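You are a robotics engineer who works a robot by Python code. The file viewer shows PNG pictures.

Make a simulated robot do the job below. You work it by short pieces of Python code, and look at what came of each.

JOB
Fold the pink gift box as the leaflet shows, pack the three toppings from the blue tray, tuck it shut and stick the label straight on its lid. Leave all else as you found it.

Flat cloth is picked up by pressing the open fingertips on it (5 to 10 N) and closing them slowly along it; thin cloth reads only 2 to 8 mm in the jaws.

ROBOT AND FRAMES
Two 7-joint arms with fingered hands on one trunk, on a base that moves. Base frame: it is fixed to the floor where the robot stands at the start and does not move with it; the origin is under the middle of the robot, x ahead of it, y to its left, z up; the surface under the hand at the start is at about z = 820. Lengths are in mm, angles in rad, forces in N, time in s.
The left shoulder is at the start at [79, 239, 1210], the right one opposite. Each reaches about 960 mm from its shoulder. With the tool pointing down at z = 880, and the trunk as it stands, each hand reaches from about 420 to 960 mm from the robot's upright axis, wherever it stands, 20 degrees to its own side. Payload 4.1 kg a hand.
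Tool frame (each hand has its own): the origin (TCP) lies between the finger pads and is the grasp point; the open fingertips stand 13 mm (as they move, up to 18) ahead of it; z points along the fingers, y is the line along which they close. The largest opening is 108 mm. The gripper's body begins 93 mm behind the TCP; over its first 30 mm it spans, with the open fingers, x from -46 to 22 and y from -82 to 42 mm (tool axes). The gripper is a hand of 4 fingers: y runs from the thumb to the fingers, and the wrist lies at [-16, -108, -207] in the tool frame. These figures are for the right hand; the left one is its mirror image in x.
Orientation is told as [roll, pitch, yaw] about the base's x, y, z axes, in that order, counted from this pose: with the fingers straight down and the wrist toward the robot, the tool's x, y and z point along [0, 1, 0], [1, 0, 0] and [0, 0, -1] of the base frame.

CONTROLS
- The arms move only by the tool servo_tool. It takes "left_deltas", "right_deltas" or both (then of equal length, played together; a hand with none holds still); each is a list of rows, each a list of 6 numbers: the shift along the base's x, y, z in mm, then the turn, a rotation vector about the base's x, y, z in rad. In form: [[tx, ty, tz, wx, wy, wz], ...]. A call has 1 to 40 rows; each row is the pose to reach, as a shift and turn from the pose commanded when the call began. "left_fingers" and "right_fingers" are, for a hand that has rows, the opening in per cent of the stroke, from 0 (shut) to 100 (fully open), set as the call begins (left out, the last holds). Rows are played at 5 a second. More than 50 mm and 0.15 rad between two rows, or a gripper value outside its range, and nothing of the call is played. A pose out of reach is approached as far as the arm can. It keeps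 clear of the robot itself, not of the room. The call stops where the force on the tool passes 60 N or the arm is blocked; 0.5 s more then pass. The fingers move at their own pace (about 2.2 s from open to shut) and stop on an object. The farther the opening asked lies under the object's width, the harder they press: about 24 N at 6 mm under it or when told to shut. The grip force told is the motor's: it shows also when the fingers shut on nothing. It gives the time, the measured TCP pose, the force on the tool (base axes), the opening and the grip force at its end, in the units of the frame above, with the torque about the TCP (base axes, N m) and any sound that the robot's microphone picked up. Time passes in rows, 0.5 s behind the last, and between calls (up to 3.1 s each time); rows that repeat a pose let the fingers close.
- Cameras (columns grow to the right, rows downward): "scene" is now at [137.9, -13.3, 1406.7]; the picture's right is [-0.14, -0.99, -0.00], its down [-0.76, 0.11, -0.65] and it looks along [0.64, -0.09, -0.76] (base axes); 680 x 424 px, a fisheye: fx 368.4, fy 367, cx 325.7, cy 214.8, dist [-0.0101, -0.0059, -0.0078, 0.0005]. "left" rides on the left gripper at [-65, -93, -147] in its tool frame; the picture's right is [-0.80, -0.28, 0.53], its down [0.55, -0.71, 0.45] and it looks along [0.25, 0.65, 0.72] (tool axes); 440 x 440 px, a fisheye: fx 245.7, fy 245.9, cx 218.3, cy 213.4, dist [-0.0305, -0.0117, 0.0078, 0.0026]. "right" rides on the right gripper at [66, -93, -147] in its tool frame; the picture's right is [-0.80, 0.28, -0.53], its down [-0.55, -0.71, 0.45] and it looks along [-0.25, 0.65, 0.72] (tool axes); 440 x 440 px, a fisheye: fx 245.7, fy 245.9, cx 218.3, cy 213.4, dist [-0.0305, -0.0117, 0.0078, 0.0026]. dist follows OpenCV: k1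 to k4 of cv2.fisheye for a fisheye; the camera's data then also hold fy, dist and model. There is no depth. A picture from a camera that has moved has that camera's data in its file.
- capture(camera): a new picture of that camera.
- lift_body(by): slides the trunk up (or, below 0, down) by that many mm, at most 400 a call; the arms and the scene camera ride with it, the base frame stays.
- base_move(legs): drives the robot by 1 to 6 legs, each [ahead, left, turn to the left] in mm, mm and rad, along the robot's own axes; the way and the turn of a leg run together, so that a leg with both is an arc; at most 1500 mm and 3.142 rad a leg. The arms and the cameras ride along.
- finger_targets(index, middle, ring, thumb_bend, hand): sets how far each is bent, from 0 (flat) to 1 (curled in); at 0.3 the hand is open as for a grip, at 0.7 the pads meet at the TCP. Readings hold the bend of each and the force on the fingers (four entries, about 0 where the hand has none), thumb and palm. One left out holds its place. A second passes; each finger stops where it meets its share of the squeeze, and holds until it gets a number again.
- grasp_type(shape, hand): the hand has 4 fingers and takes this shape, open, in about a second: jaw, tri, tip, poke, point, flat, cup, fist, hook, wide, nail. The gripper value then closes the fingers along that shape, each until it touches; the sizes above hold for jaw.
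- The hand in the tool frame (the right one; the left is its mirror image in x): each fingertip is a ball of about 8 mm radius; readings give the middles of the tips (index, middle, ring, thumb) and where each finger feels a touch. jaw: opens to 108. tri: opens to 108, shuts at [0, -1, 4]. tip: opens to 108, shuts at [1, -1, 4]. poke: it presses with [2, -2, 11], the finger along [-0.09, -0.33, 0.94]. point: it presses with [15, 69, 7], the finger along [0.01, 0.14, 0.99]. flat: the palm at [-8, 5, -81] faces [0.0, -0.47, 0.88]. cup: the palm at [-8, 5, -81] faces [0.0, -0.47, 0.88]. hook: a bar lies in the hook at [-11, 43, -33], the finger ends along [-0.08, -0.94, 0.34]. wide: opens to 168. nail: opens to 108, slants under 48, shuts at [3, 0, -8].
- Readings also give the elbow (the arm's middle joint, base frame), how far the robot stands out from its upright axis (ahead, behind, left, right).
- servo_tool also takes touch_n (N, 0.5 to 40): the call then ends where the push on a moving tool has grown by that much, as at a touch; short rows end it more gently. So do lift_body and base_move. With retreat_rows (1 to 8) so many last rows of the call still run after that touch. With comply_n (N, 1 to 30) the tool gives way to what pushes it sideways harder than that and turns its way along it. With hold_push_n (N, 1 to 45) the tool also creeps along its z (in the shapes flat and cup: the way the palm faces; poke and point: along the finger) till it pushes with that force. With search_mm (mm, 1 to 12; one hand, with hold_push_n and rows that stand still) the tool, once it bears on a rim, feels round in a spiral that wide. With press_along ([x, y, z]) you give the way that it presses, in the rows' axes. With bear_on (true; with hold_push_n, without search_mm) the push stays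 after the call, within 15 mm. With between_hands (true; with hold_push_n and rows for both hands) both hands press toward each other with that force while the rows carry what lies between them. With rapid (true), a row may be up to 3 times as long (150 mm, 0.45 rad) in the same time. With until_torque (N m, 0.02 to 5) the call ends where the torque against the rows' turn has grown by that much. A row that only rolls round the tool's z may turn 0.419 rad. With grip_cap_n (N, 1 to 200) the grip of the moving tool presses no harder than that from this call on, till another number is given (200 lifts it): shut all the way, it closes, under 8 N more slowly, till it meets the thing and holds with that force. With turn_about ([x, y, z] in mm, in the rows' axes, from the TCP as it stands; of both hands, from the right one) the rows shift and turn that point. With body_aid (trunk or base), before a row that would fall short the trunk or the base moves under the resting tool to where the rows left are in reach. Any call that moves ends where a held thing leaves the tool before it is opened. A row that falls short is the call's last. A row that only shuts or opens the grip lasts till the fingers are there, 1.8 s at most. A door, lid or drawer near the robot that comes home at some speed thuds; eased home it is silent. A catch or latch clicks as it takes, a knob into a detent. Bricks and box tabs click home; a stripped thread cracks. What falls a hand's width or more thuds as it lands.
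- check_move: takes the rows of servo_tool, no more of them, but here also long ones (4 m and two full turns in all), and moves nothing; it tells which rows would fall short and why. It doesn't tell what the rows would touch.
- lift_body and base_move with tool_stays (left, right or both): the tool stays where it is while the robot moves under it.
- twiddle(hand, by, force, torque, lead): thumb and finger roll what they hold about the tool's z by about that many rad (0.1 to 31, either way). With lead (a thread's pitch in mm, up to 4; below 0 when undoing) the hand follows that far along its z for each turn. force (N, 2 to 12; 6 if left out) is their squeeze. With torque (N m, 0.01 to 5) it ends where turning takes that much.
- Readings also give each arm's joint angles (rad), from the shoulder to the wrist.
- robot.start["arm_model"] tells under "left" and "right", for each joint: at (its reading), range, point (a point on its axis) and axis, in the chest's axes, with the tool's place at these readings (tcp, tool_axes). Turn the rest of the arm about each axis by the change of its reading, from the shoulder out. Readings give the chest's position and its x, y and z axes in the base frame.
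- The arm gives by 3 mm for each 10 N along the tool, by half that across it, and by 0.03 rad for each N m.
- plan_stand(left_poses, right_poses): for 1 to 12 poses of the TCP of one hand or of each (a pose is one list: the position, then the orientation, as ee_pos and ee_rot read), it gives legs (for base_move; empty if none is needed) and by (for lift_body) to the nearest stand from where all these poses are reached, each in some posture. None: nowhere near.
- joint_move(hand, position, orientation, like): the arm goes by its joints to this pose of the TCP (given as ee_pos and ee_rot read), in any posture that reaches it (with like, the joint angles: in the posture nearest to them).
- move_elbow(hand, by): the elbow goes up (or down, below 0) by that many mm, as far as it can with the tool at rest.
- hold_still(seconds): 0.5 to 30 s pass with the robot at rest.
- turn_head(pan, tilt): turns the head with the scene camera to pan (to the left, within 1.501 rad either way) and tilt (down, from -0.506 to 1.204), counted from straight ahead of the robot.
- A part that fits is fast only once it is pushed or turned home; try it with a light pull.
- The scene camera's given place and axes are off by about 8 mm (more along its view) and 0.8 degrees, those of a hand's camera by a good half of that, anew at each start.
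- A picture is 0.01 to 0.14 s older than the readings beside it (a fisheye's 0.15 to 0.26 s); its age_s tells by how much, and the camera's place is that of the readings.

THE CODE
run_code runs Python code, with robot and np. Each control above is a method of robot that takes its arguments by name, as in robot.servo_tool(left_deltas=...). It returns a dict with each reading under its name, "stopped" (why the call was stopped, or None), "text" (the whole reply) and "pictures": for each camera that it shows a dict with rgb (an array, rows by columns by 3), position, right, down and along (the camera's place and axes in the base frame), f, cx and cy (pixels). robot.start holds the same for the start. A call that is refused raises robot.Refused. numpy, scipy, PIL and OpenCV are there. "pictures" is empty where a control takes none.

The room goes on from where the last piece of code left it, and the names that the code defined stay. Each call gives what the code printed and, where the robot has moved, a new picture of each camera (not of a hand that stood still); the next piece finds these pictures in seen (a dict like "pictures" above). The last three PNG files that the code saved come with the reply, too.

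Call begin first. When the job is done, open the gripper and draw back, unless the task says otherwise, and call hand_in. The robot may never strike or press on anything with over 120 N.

Request:
begin()

```text
The code runs in /workdir/runs/start0.
clock: 0.0
left_ee_pos: [546.8, 129.3, 934.5]
left_ee_rot: [0.001, 0.003, -0.001]
left_contact_force: [-0.1, 0.0, 0.2]
left_moment: [0.02, -0.06, 0.02]
left_grip_width: 107.7
left_grasp_force: 0.1
left_shape: jaw
left_bend: [0.3, 0.3, 0.3, 0.3]
left_finger forces: [0.0, 0.0, 0.0, 0.0, 0.0, 0.0]
left_fingertips: [[-8.9, 61.3, 4.2], [9.8, 62.2, 4.2], [28.5, 61.7, -0.3], [6.2, -60.8, 2.0]]
left_joint angles: [0.447, 0.169, -0.473, 2.248, 0.0, -2.005, 0.618]
left_elbow: [267.1, 273.0, 878.6]
right_ee_pos: [548.0, -354.7, 971.2]
right_ee_rot: [0.001, 0.003, 0.001]
right_contact_force: [-0.2, -0.2, -0.5]
right_moment: [-0.01, 0.0, 0.03]
right_grip_width: 107.4
right_grasp_force: 0.0
right_shape: jaw
right_bend: [0.3, 0.3, 0.3, 0.3]
right_finger forces: [0.0, 0.0, 0.0, 0.0, 0.0, 0.0]
right_fingertips: [[9.4, 61.2, 4.1], [-9.6, 61.7, 4.4], [-27.4, 62.2, 0.3], [-6.7, -61.2, 2.4]]
right_joint angles: [0.312, 0.719, -0.052, 2.328, 0.623, -1.808, 0.586]
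right_elbow: [214.9, -483.2, 945.5]
trunk travel left (down, up): [-715.0, 225.0]
robot x, y, heading: [-2.5, 0.6, 0.001]
stands out: [630.0, 289.0, 351.0, 565.0]
chest position: [4.4, -1.5, 1207.7]
chest axes: [[1.0, 0.0, -0.0032], [0.0, 1.0, 0.0011], [0.0032, -0.0011, 1.0]]
head pan, tilt: [-0.14, 0.864]
at 0 s; pictures: scene, right, left
```

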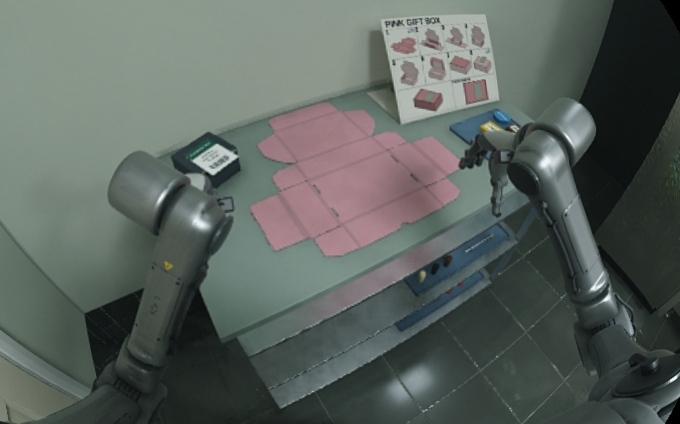

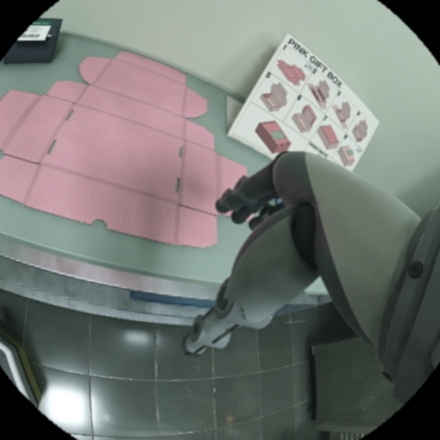

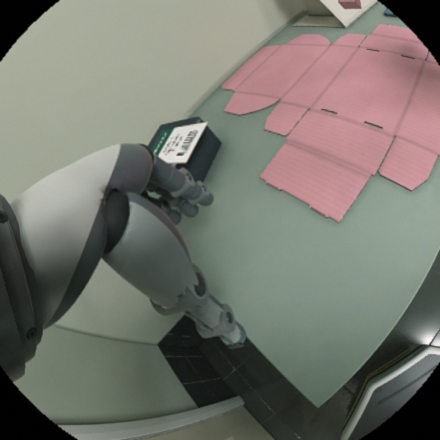

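```python
import numpy as np, cv2
from PIL import Image
s=robot.start
print(s.keys())
for k,v in s['pictures'].items():
    print(k,{a:(b if a!='rgb' else b.shape) for a,b in v.items()})
def up(pic,box=None,sc=3,name='a.png'):
    im=pic['rgb'] if isinstance(pic,dict) else pic
    if box: im=im[box[1]:box[3],box[0]:box[2]]
    im=cv2.resize(im,None,fx=sc,fy=sc,interpolation=cv2.INTER_CUBIC)
    Image.fromarray(im).save(name)
up(s['pictures']['scene'],(360,0,540,150),6,'a.png')
up(s['pictures']['scene'],(150,80,540,280),3,'b.png')
up(s['pictures']['right'],(220,20,390,180),6,'c.png')
print(s['arm_model'])
```

```text
dict_keys(['stopped', 'text', 'clock', 'left_ee_pos', 'left_ee_rot', 'left_contact_force', 'left_moment', 'left_grip_width', 'left_grasp_force', 'left_shape', 'left_bend', 'left_finger forces', 'left_fingertips', 'left_joint angles', 'left_elbow', 'right_ee_pos', 'right_ee_rot', 'right_contact_force', 'right_moment', 'right_grip_width', 'right_grasp_force', 'right_shape', 'right_bend', 'right_finger forces', 'right_fingertips', 'right_joint angles', 'right_elbow', 'trunk travel left (down, up)', 'robot x, y, heading', 'stands out', 'chest position', 'chest axes', 'head pan, tilt', 'pictures', 'arm_model'])
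scene {'position': array([ 137.9,  -13.3, 1406.7]), 'right': array([-1.398e-01, -9.902e-01, -6.000e-04]), 'down': array([-0.7556,  0.1071, -0.6463]), 'along': array([ 0.64  , -0.0899, -0.7631]), 'f': 368.4, 'cx': 325.7, 'cy': 214.8, 'fy': 367.0, 'dist': array([-0.0101, -0.0059, -0.0078,  0.0005]), 'model': 'fisheye', 'age_s': 0.243, 'rgb': (424, 680, 3)}
right {'position': array([ 453.7, -290.4, 1119.5]), 'right': array([ 0.2833, -0.7981,  0.5318]), 'down': array([-0.7052, -0.5492, -0.4483]), 'along': array([ 0.6499, -0.248 , -0.7184]), 'f': 245.7, 'cx': 218.3, 'cy': 213.4, 'fy': 245.9, 'dist': array([-0.0305, -0.0117,  0.0078,  0.0026]), 'model': 'fisheye', 'age_s': 0.163, 'rgb': (440, 440, 3)}
left {'position': array([ 455.1,   65.6, 1079.9]), 'right': array([-0.2847, -0.7976, -0.5319]), 'down': array([-0.7062,  0.5497, -0.4463]), 'along': array([ 0.6482,  0.2485, -0.7197]), 'f': 245.7, 'cx': 218.3, 'cy': 213.4, 'fy': 245.9, 'dist': array([-0.0305, -0.0117,  0.0078,  0.0026]), 'model': 'fisheye', 'age_s': 0.231, 'rgb': (440, 440, 3)}
{'left': {'at': [0.44698, 0.1693, -0.47351, 2.24851, -0.00017, -2.00469, 0.61715], 'range': [[-1.15192, 2.96706], [-0.40143, 2.56563], [-2.56563, 2.56563], [0.03491, 2.51327], [-2.86234, 2.86234], [-2.00713, 2.00713], [-3.00197, 3.00197]], 'point': [[66.1, 166.9, 0.3], [75.5, 239.9, 2.3], [125.0, 255.8, -100.1], [265.1, 275.3, -329.9], [326.4, 212.3, -263.3], [431.3, 147.8, -64.7], [464.6, 147.8, -108.4]], 'axis': [[0.0009, -0.9557, -0.2945], [0.9004, -0.1273, 0.416], [-0.4314, -0.1387, 0.8914], [-0.4603, -0.816, -0.3497], [-0.3339, 0.5241, -0.7835], [-0.4601, -0.816, -0.3498], [-0.606, 0.0007, 0.7954]], 'slides': [False, False, False, False, False, False, False], 'tcp': [540.6, 131.4, -271.0], 'tool_axes': [[-0.0002, 1.0, -0.0011], [1.0,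 0.0002, 0.0053], [0.0053, -0.0011, -1.0]]}, 'right': {'at': [0.31276, 0.71873, -0.05306, 2.32757, 0.62238, -1.80903, 0.58695], 'range': [[-1.15192, 2.96706], [-0.40143, 2.56563], [-2.56563, 2.56563], [0.03491, 2.51327], [-2.86234, 2.86234], [-2.00713, 2.00713], [-3.00197, 3.00197]], 'point': [[66.1, -164.4, 0.7], [72.8, -237.7, 1.8], [105.3, -311.9, -79.6], [211.4, -480.9, -261.3], [291.5, -435.9, -200.3], [432.6, -369.2, -26.3], [465.9, -369.2, -70.0]], 'axis': [[-0.001, -0.955, 0.2965], [-0.9506, -0.0912, -0.2969], [0.2833, -0.646, -0.7088], [-0.0766, -0.7519, 0.6548], [0.5005, 0.539, 0.6775], [0.4405, -0.8322, 0.3366], [0.6061, -0.0009, -0.7954]], 'slides': [False, False, False, False, False, False, False], 'tcp': [541.9, -353.2, -232.7], 'tool_axes': [[0.0, 1.0, -0.0012], [1.0, 0.0, 0.0054], [0.0054, -0.0012, -1.0]]}}
at 0 s; pictures: a.png, b.png, c.png
```

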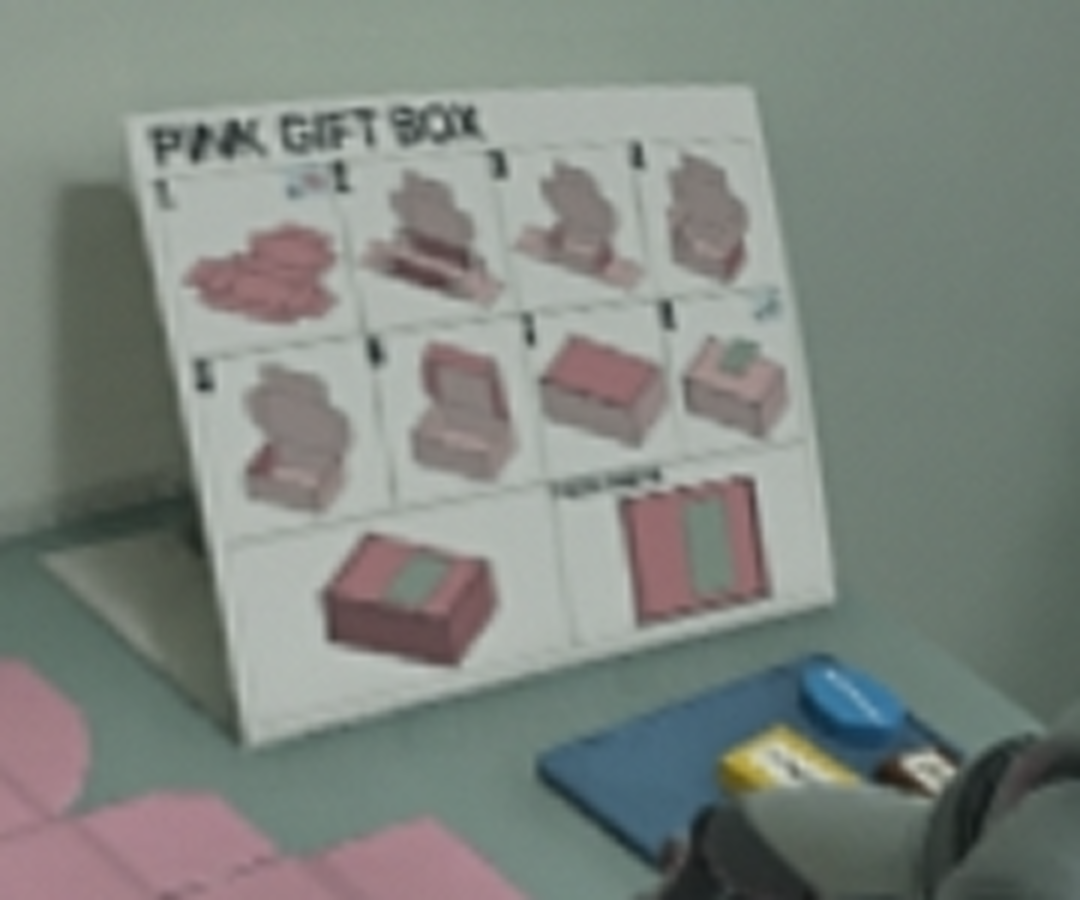

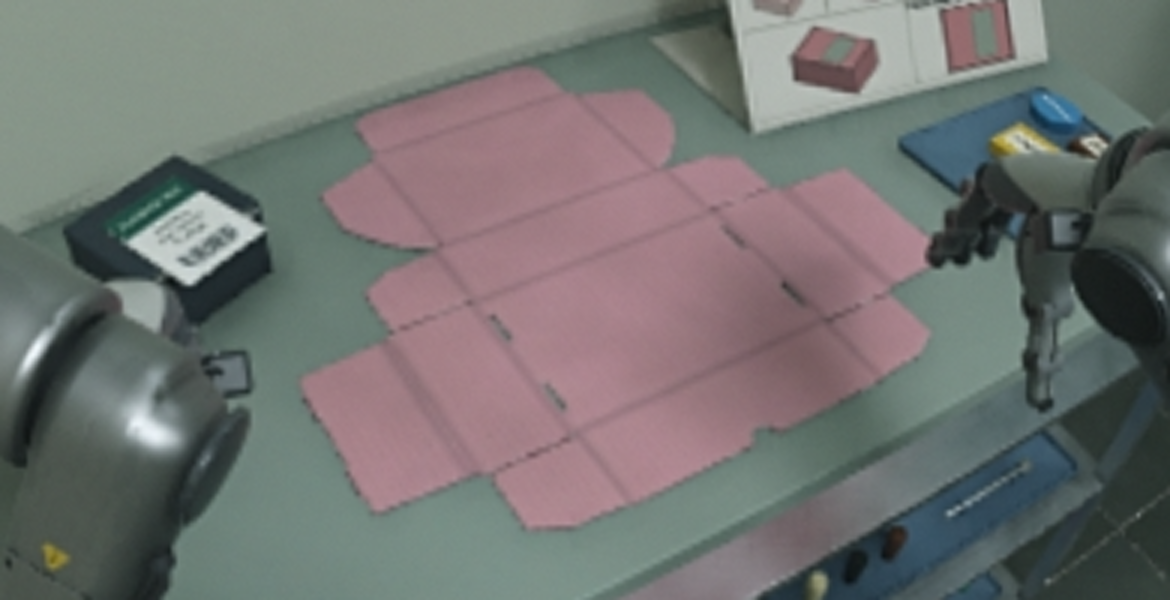

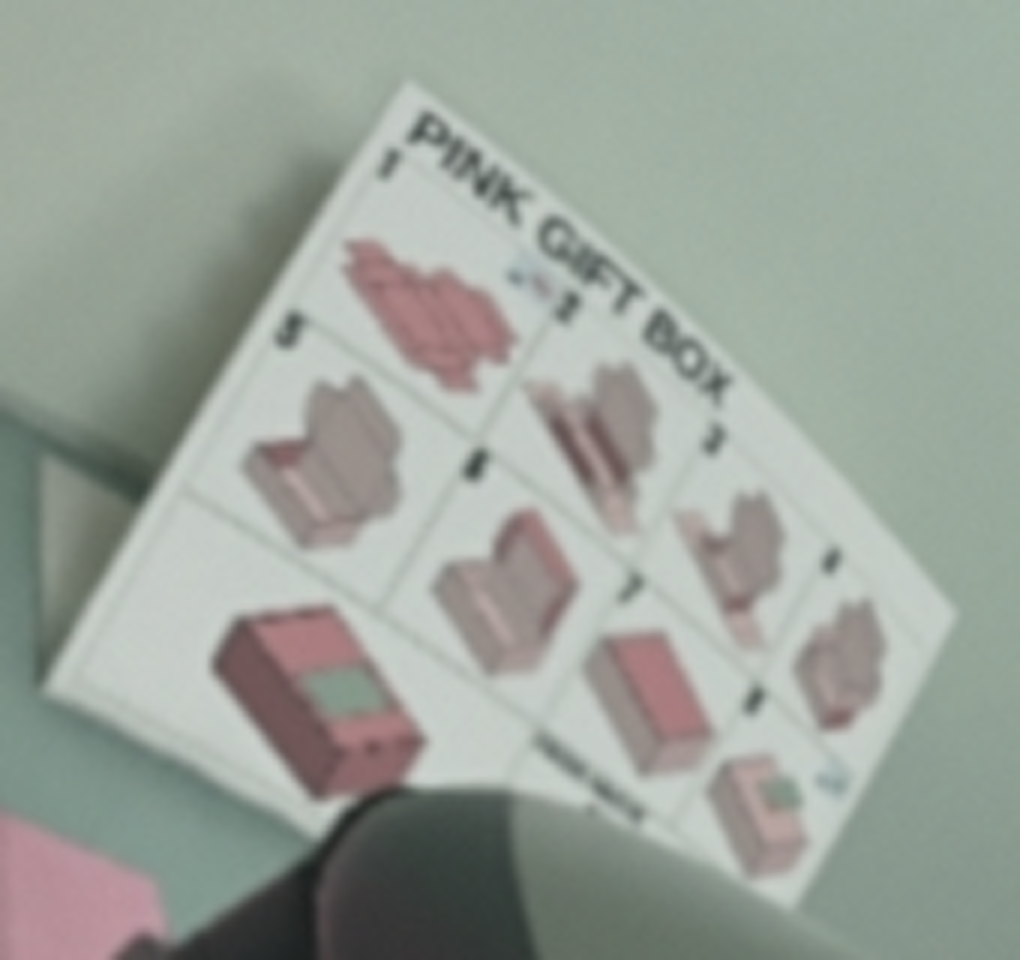

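```python
from scipy.spatial.transform import Rotation as Rot
def ray(p,u,v):
    x=(u-p['cx'])/p['f']; y=(v-p['cy'])/p.get('fy',p['f'])
    td=np.hypot(x,y); k=p['dist']; t=td
    for _ in range(20):
        f=t*(1+k[0]*t**2+k[1]*t**4+k[2]*t**6+k[3]*t**8)-td
        df=1+3*k[0]*t**2+5*k[1]*t**4+7*k[2]*t**6+9*k[3]*t**8
        t-=f/df
    s=np.sin(t)/max(td,1e-9)
    d=x*s*np.array(p['right'])+y*s*np.array(p['down'])+np.cos(t)*np.array(p['along'])
    return d/np.linalg.norm(d)
def hit(p,u,v,z=820):
    d=ray(p,u,v); o=np.array(p['position']); return o+d*(z-o[2])/d[2]
def proj(p,P):
    P=np.asarray(P,float); d=P-np.array(p['position'])
    x=d@np.array(p['right']); y=d@np.array(p['down']); z=d@np.array(p['along'])
    r=np.hypot(x,y); t=np.arctan2(r,z); k=p['dist']
    td=t*(1+k[0]*t**2+k[1]*t**4+k[2]*t**6+k[3]*t**8)
    s=td/np.maximum(r,1e-9)
    return np.stack([p['cx']+p['f']*x*s,p['cy']+p.get('fy',p['f'])*y*s],-1)
def tri(obs):
    A=np.zeros((3,3));b=np.zeros(3)
    for p,u,v in obs:
        d=ray(p,u,v);M=np.eye(3)-np.outer(d,d);A+=M;b+=M@np.array(p['position'])
    X=np.linalg.solve(A,b)
    return X,[np.round(proj(p,X)-[u,v],1) for p,u,v in obs]
def plane_view(p,O,ex,ey,w,h,sc=1.5):
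    # image col along ex, row along ey
    uu,vv=np.meshgrid(np.arange(int(w*sc))/sc,np.arange(int(h*sc))/sc)
    P=np.array(O)+uu[...,None]*np.array(ex)+vv[...,None]*np.array(ey)
    q=proj(p,P).astype(np.float32)
    return cv2.remap(p['rgb'],q[...,0],q[...,1],cv2.INTER_CUBIC)
def top(p,z=820,x0=350,x1=1000,y0=-650,y1=350,sc=1.2,name='top.png',grid=50):
    im=plane_view(p,[x1,y1,z],[0,-1,0],[-1,0,0],y1-y0,x1-x0,sc).copy()
    if grid:
        for x in range(int(np.ceil(x0/grid))*grid,x1,grid):
            r=int((x1-x)*sc); 
            for y in range(int(np.ceil(y0/grid))*grid,y1,grid):
                c=int((y1-y)*sc); cv2.drawMarker(im,(c,r),(255,255,0),cv2.MARKER_CROSS,5,1)
            cv2.putText(im,str(x),(0,r),0,0.4,(255,255,0),1)
        for y in range(int(np.ceil(y0/grid))*grid,y1,grid):
            c=int((y1-y)*sc); cv2.putText(im,str(y),(c-12,10),0,0.4,(255,255,0),1)
    if name: Image.fromarray(im).save(name)
    return im
P0=s['pictures']
top(P0['scene'],name='a.png');top(P0['right'],name='b.png');top(P0['left'],name='c.png');
```

```text
at 0 s; pictures: a.png, b.png, c.png
```

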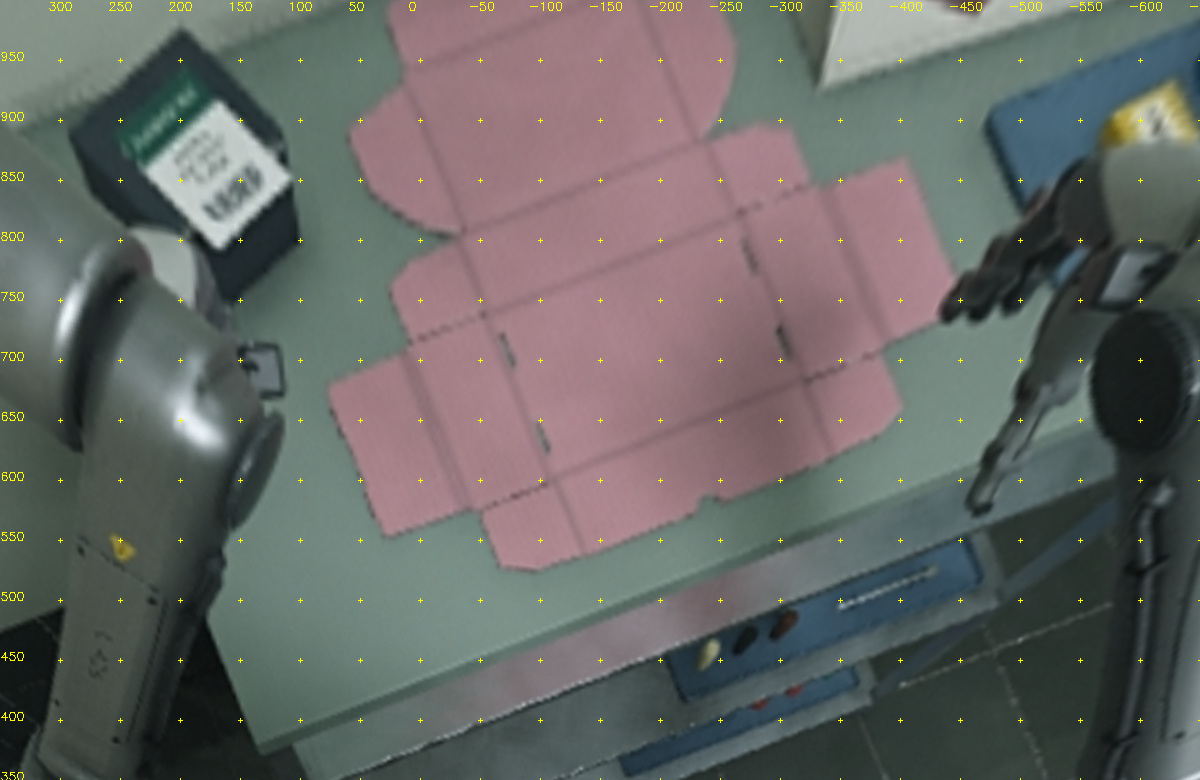

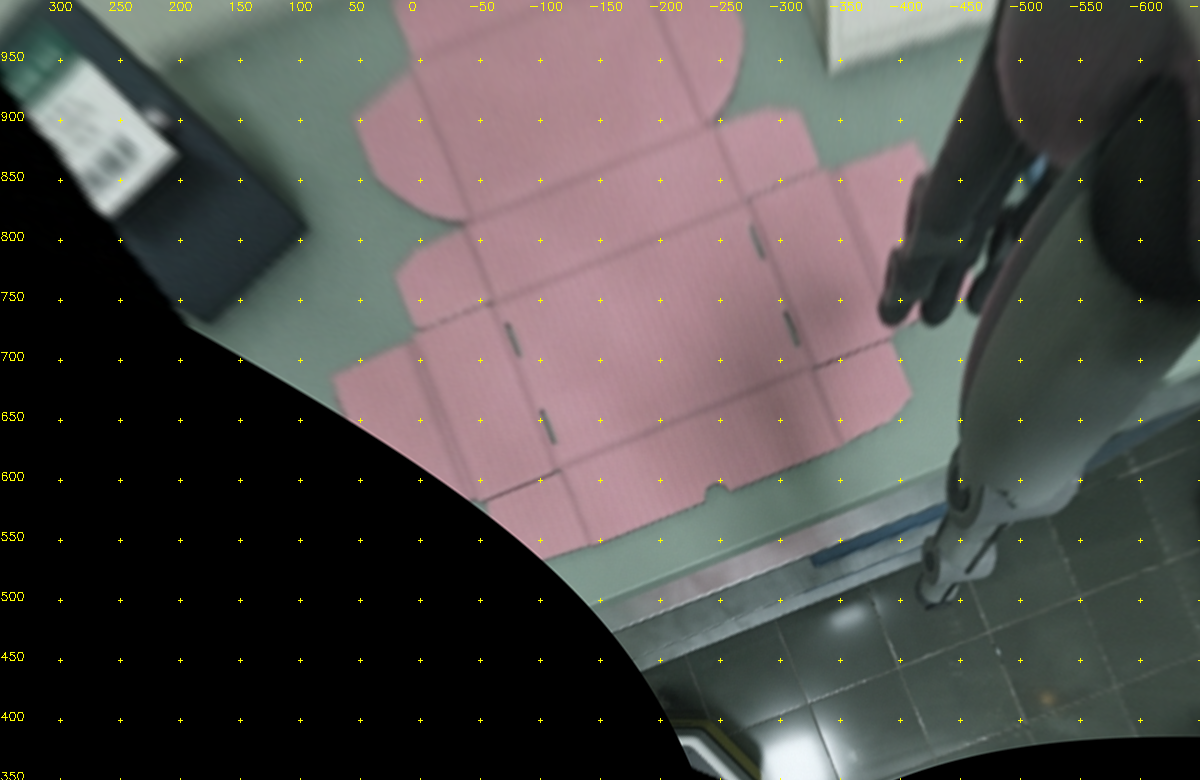

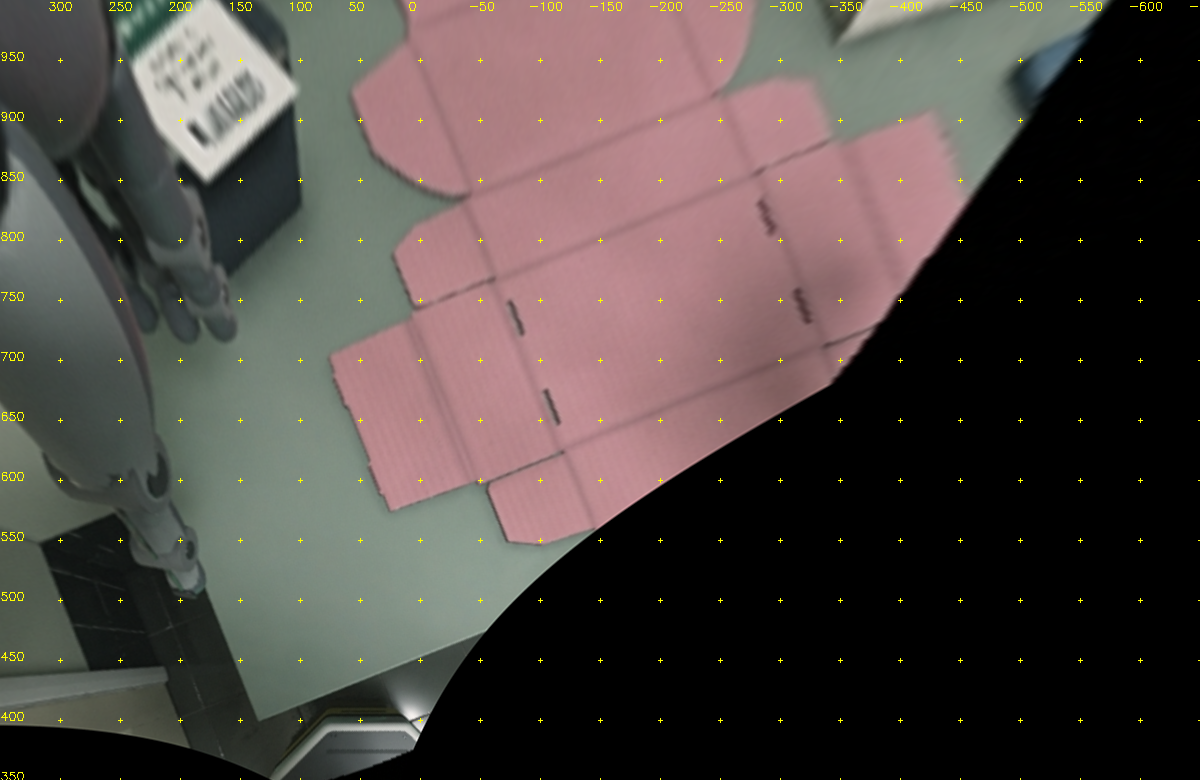

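```python
r=robot.turn_head(pan=-0.9,tilt=1.0); print(r['text']); A1=r['pictures']['scene'] if r['pictures'] else robot.capture(camera='scene')['pictures']['scene']
up(A1,sc=1.6,name='a.png')
r=robot.turn_head(pan=-0.45,tilt=0.45); A2=r['pictures']['scene'] if r['pictures'] else robot.capture(camera='scene')['pictures']['scene']
up(A2,sc=1.6,name='b.png')
r=robot.turn_head(pan=0,tilt=1.2); A3=r['pictures']['scene'] if r['pictures'] else robot.capture(camera='scene')['pictures']['scene']
up(A3,sc=1.6,name='c.png')
```

```text
clock: 1.5
left_ee_pos: [546.9, 129.5, 934.8]
left_ee_rot: [0.001, 0.003, -0.001]
left_contact_force: [-0.7, 0.4, 0.0]
left_moment: [0.01, 0.0, 0.0]
left_grip_width: 107.7
left_grasp_force: 0.0
left_shape: jaw
left_bend: [0.3, 0.3, 0.3, 0.3]
left_finger forces: [0.1, 0.0, 0.0, 0.0, 0.1, 0.0]
left_fingertips: [[-8.9, 61.3, 4.2], [9.8, 62.2, 4.2], [28.5, 61.7, -0.3], [6.2, -60.8, 2.0]]
left_joint angles: [0.449, 0.169, -0.473, 2.248, 0.0, -2.007, 0.616]
left_elbow: [267.1, 273.0, 878.6]
right_ee_pos: [548.2, -354.5, 970.9]
right_ee_rot: [0.001, 0.003, 0.001]
right_contact_force: [0.2, -0.5, 1.0]
right_moment: [-0.01, -0.02, 0.0]
right_grip_width: 107.4
right_grasp_force: 0.1
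right_shape: jaw
right_bend: [0.3, 0.3, 0.3, 0.3]
right_finger forces: [0.0, 0.1, 0.0, 0.0, 0.0, 0.0]
right_fingertips: [[9.4, 61.2, 4.1], [-9.6, 61.7, 4.4], [-27.4, 62.2, 0.3], [-6.7, -61.2, 2.4]]
right_joint angles: [0.314, 0.717, -0.054, 2.327, 0.623, -1.81, 0.586]
right_elbow: [215.9, -482.2, 943.9]
trunk travel left (down, up): [-715.0, 225.0]
robot x, y, heading: [-2.5, 0.6, 0.001]
stands out: [630.0, 289.0, 351.0, 565.0]
chest position: [4.4, -1.5, 1207.7]
chest axes: [[1.0, 0.0, -0.0032], [0.0, 1.0, 0.0011], [0.0032, -0.0011, 1.0]]
head pan, tilt: [-0.901, 1.0]
at 4 s; pictures: scene, a.png, b.png, c.png
```

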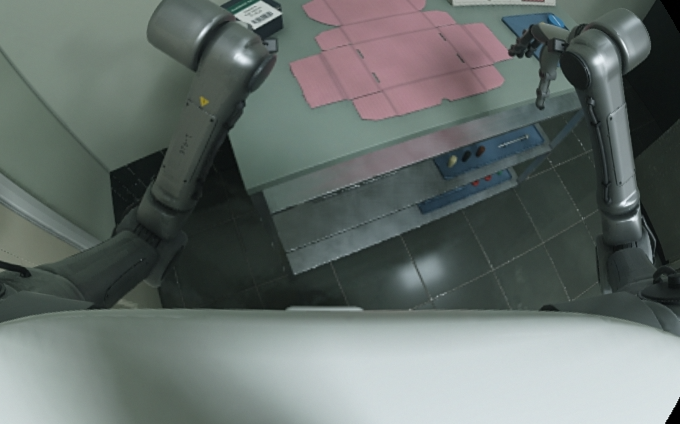

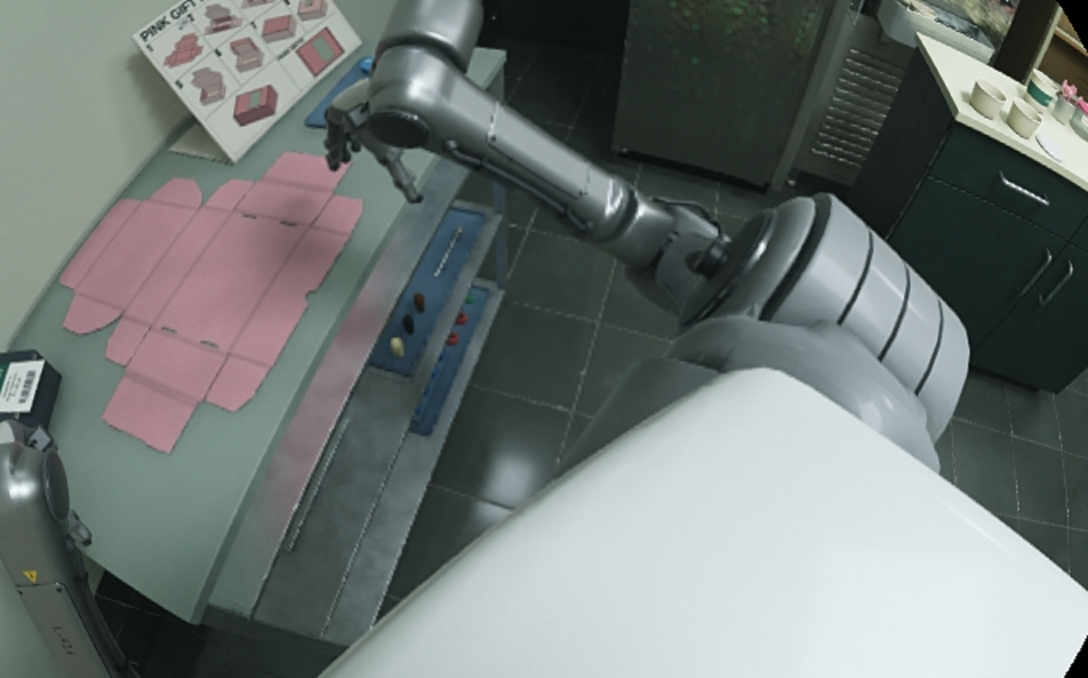

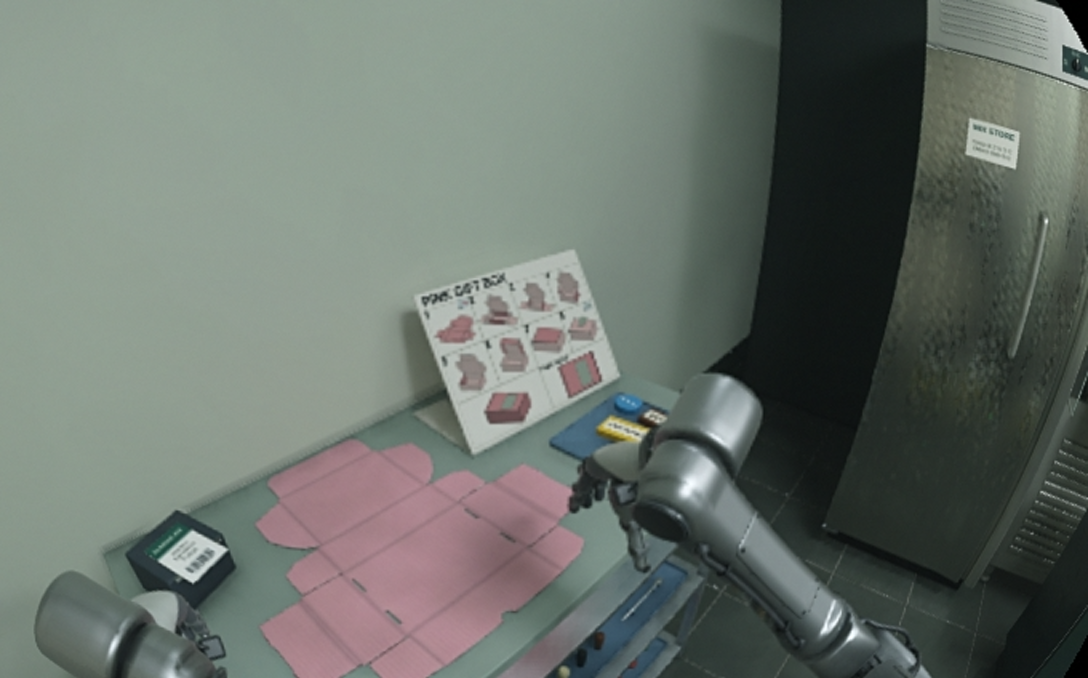

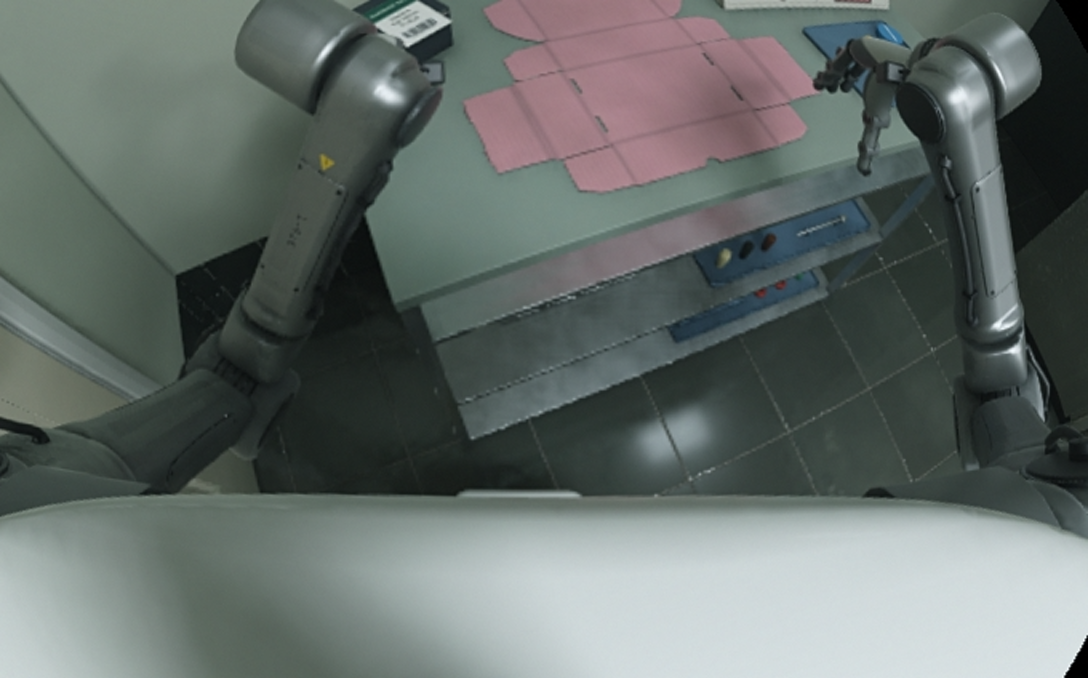

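```python
R0=np.array([[0,1,0],[1,0,0],[0,0,-1.]])
def e2R(e): return Rot.from_euler('xyz',e).as_matrix()@R0
def R2e(R): return Rot.from_matrix(R@R0.T).as_euler('xyz')
last=r
def upd(r):
    global last
    last=r; return r
def pose(h): return np.array(last[h+'_ee_pos'],float), e2R(last[h+'_ee_rot'])
def brief(r=None,hs=('left','right')):
    r=r or last
    for h in hs:
        print(h[0],'p',np.round(r[h+'_ee_pos'],1),'e',np.round(r[h+'_ee_rot'],3),'F',r[h+'_contact_force'],'w',r[h+'_grip_width'],'ff',r[h+'_finger forces'])
    print('stopped',r['stopped'],'t',r['clock'], [l for l in r['text'].split('\n') if any(w in l.lower() for w in ('sound','click','heard','short','touch'))])
r=upd(robot.servo_tool(left_deltas=[[0,0,35,0,0,0],[0,0,70,0,0,0]],right_deltas=[[0,20,20,0,0,0],[0,40,40,0,0,0]]));brief()
r=upd(robot.base_move(legs=[[-30,-250,0],[100,-190,0.0],[0,0,0.37]]));print(r['text'])
r=upd(robot.turn_head(pan=0,tilt=0.8))
```

```text
l p [ 545.   130.  1004.5] e [0.001 0.003 0.001] F [0.4, -0.5, -0.7] w 107.7 ff [0.1, 0.1, 0.0, 0.1, 0.0, 0.0]
r p [ 546.9 -313.2 1011.5] e [0.001 0.003 0.001] F [0.2, 0.3, 0.4] w 107.4 ff [0.0, 0.1, 0.0, 0.1, 0.1, 0.0]
stopped None t 6.1 []
clock: 10.2
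left_ee_pos: [529.3, -121.6, 1004.5]
left_ee_rot: [-0.002, -0.001, 0.377]
left_contact_force: [-0.3, -0.6, 0.3]
left_moment: [-0.03, -0.01, -0.01]
left_grip_width: 107.7
left_grasp_force: 0.0
left_shape: jaw
left_bend: [0.3, 0.3, 0.3, 0.3]
left_finger forces: [0.0, 0.0, 0.0, 0.1, 0.0, 0.1]
left_fingertips: [[-8.9, 61.3, 4.2], [9.8, 62.2, 4.2], [28.5, 61.7, -0.3], [6.2, -60.8, 2.0]]
left_joint angles: [0.77, 0.628, -0.707, 2.398, 0.546, -2.018, 1.225]
left_elbow: [256.4, 70.7, 1011.0]
right_ee_pos: [695.3, -533.5, 1011.9]
right_ee_rot: [-0.001, 0.003, 0.376]
right_contact_force: [0.5, 0.7, -0.2]
right_moment: [0.0, 0.01, -0.02]
right_grip_width: 107.4
right_grasp_force: 0.0
right_shape: jaw
right_bend: [0.3, 0.3, 0.3, 0.3]
right_finger forces: [0.0, 0.0, 0.0, 0.0, 0.0, 0.0]
right_fingertips: [[9.4, 61.2, 4.1], [-9.6, 61.7, 4.4], [-27.4, 62.2, 0.3], [-6.7, -61.2, 2.4]]
right_joint angles: [0.445, 0.867, -0.204, 2.4, 0.738, -1.831, 0.84]
right_elbow: [492.1, -829.4, 1001.6]
trunk travel left (down, up): [-716.0, 224.0]
robot x, y, heading: [69.8, -442.1, 0.375]
stands out: [629.0, 289.0, 490.0, 594.0]
chest position: [76.0, -441.9, 1207.9]
chest axes: [[0.9303, 0.3668, -0.0037], [-0.3668, 0.9303, -0.0003], [0.0033, 0.0017, 1.0]]
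head pan, tilt: [0.002, 1.201]
at 11 s; pictures: scene, right, left
```

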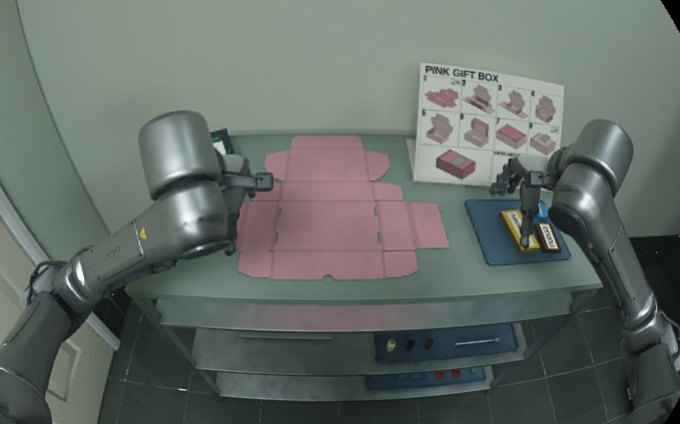

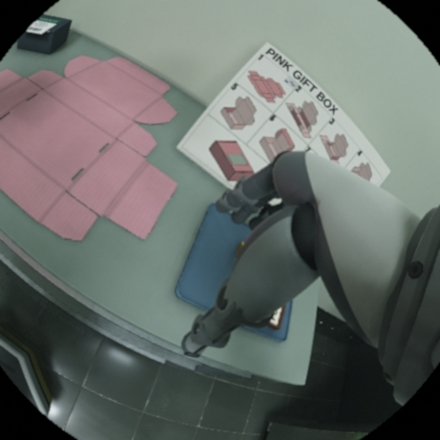

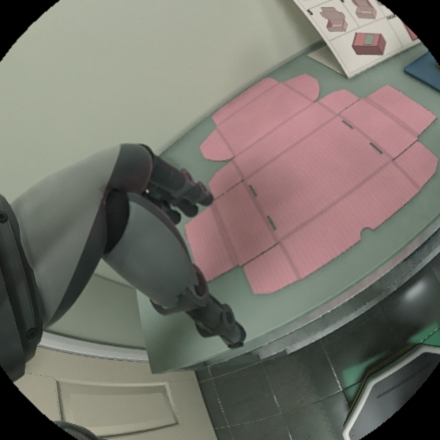

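```python
B0=seen
S=seen['scene']
up(S,(400,50,600,280),5,'a.png')
for uv in [(414,182),(490,186),(419,63),(565,85)]:
    print(uv,hit(S,*uv))
print(tri([(S,419,63),(seen['right'],267,41),(P0['right'],288,33)]))
print(tri([(S,565,85),(seen['right'],390,171),(P0['right'],379,122)]))
print(tri([(S,414,182),(seen['right'],177,148),(P0['right'],227,134)]))
print(hit(A2,622/1.6,376/1.6))
```

```text
(414, 182) [ 924.6923607  -345.36318317  820.        ]
(490, 186) [ 992.77333787 -543.45221956  820.        ]
(419, 63) [1732.44659564 -219.93327893  820.        ]
(565, 85) [1982.33887221 -940.0565049   820.        ]
(array([1071.98993934, -297.3384481 , 1080.80651524]), [array([ 1.3, -1.3]), array([-1.8, -0.5]), array([-0.4,  0.7])])
(array([1205.79704277, -696.59262102, 1081.65484325]), [array([-1. , -1.2]), array([0.3, 0.4]), array([0.1, 1.1])])
(array([ 943.08944359, -343.39791301,  814.48294739]), [array([ 0.3, -2.9]), array([-1.2,  0.4]), array([-0.6,  2.2])])
[1059.3743633  -734.19797524  820.        ]
at 11 s; pictures: a.png
```

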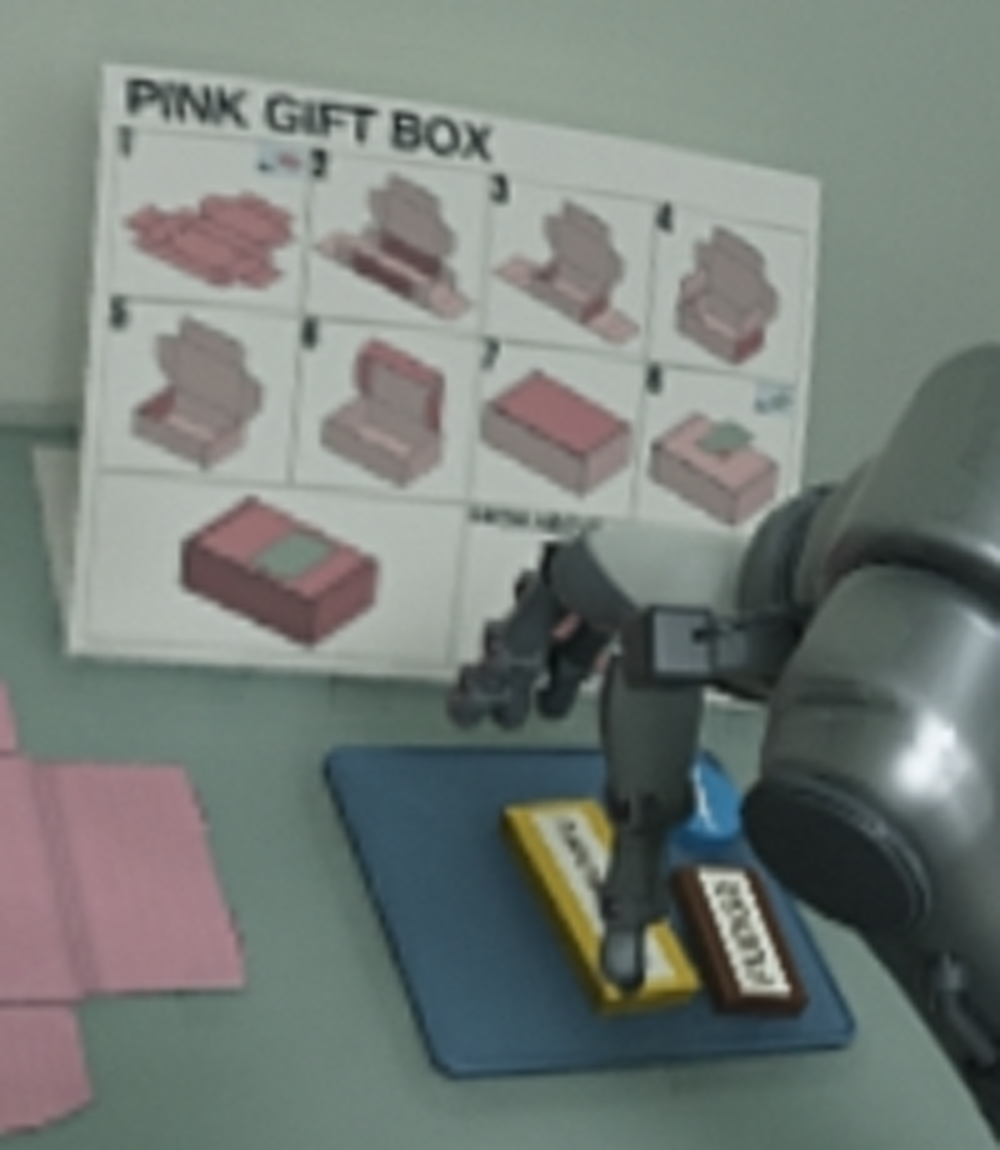

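```python
def rows_to(p0,Rr0,p1,R1,step=40,astep=0.12,n=None):
    rv=Rot.from_matrix(R1@Rr0.T).as_rotvec(); d=np.array(p1)-p0
    if n is None: n=max(1,int(np.ceil(max(np.linalg.norm(d)/step,np.linalg.norm(rv)/astep))))
    return [list(d*(i+1)/n)+list(rv*(i+1)/n) for i in range(n)]
def goto(L=None,Rt=None,step=40,astep=0.12,check=False,**kw):
    T={}
    if L is not None:T['left']=L
    if Rt is not None:T['right']=Rt
    n=max(len(rows_to(*pose(h),*T[h],step,astep)) for h in T)
    a={h+'_deltas':rows_to(*pose(h),*T[h],n=n) for h in T}
    if check: return robot.check_move(**a)['text']
    return upd(robot.servo_tool(**a,**kw))
lf0=np.array([937,-345,820.]); lfx=np.array([132,-398,0.]);lfx/=np.linalg.norm(lfx); lfu=np.array([137,48,261.]); lfu-=lfx*(lfu@lfx); lfu/=np.linalg.norm(lfu); lfn=np.cross(lfx,lfu)
print(lfn)
CAMP={'right':np.array([66,-93,-147.]),'left':np.array([-65,-93,-147.])}
upd(robot.grasp_type(shape='fist',hand='right'))
Rr=e2R([0,0,0.25])
cam=lf0+lfx*130+lfu*170+lfn*240
tp=cam-Rr@CAMP['right']; print(tp)
print(goto(Rt=(tp,Rr),check=True))
```

```text
[-0.82951864 -0.27511673  0.48601401]
[ 963.69838285 -549.34912387  938.21503528]
every row is in reach
right fingertips at the last pose, as now bent (base frame): [[977.0, -536.0, 954.0], [957.0, -561.0, 996.0], [959.0, -578.0, 1001.0], [984.0, -534.0, 966.0]]
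at 13 s; pictures: scene, right
```

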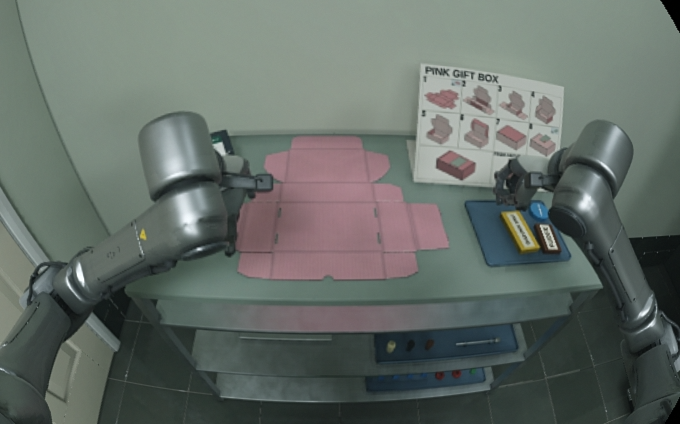

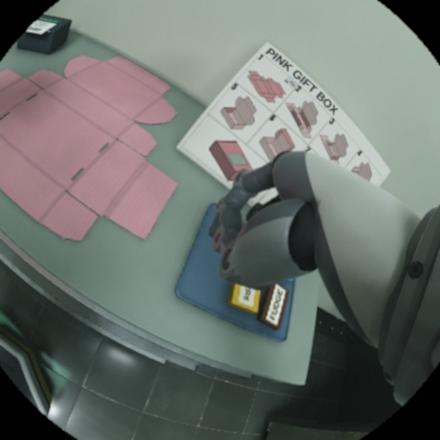

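```python
goto(Rt=(tp,Rr));brief()
def leaf(p,name):
    im=plane_view(p,lf0+lfu*320-lfx*20,lfx,-lfu,470,340,2.6); Image.fromarray(im).save(name)
LF1=robot.capture(camera='right')['pictures']['right']; leaf(LF1,'a.png')
goto(Rt=(tp+lfx*220,Rr));brief()
LF2=robot.capture(camera='right')['pictures']['right']; leaf(LF2,'b.png')
```

```text
l p [ 531.1 -123.1 1003.3] e [0.002 0.002 0.377] F [-0.3, 0.0, -0.3] w 107.7 ff [0.0, 0.0, 0.0, 0.0, 0.0, 0.1]
r p [ 964.1 -549.7  936.4] e [-0.004  0.012  0.248] F [0.7, -0.3, 0.9] w 0.0 ff [0.0, 0.0, 0.0, 0.1, 0.0, 0.0]
stopped None t 15.0 []
l p [ 530.7 -123.2 1003.5] e [0.002 0.002 0.377] F [-0.3, 0.5, -0.3] w 107.7 ff [0.0, 0.0, 0.0, 0.1, 0.1, 0.1]
r p [1032.4 -756.2  937.8] e [ 0.005 -0.006  0.252] F [-0.1, -0.2, 0.0] w 0.0 ff [0.0, 0.0, 0.0, 0.0, 0.1, 0.0]
stopped None t 16.8 []
at 17 s; pictures: scene, right, a.png, b.png
```

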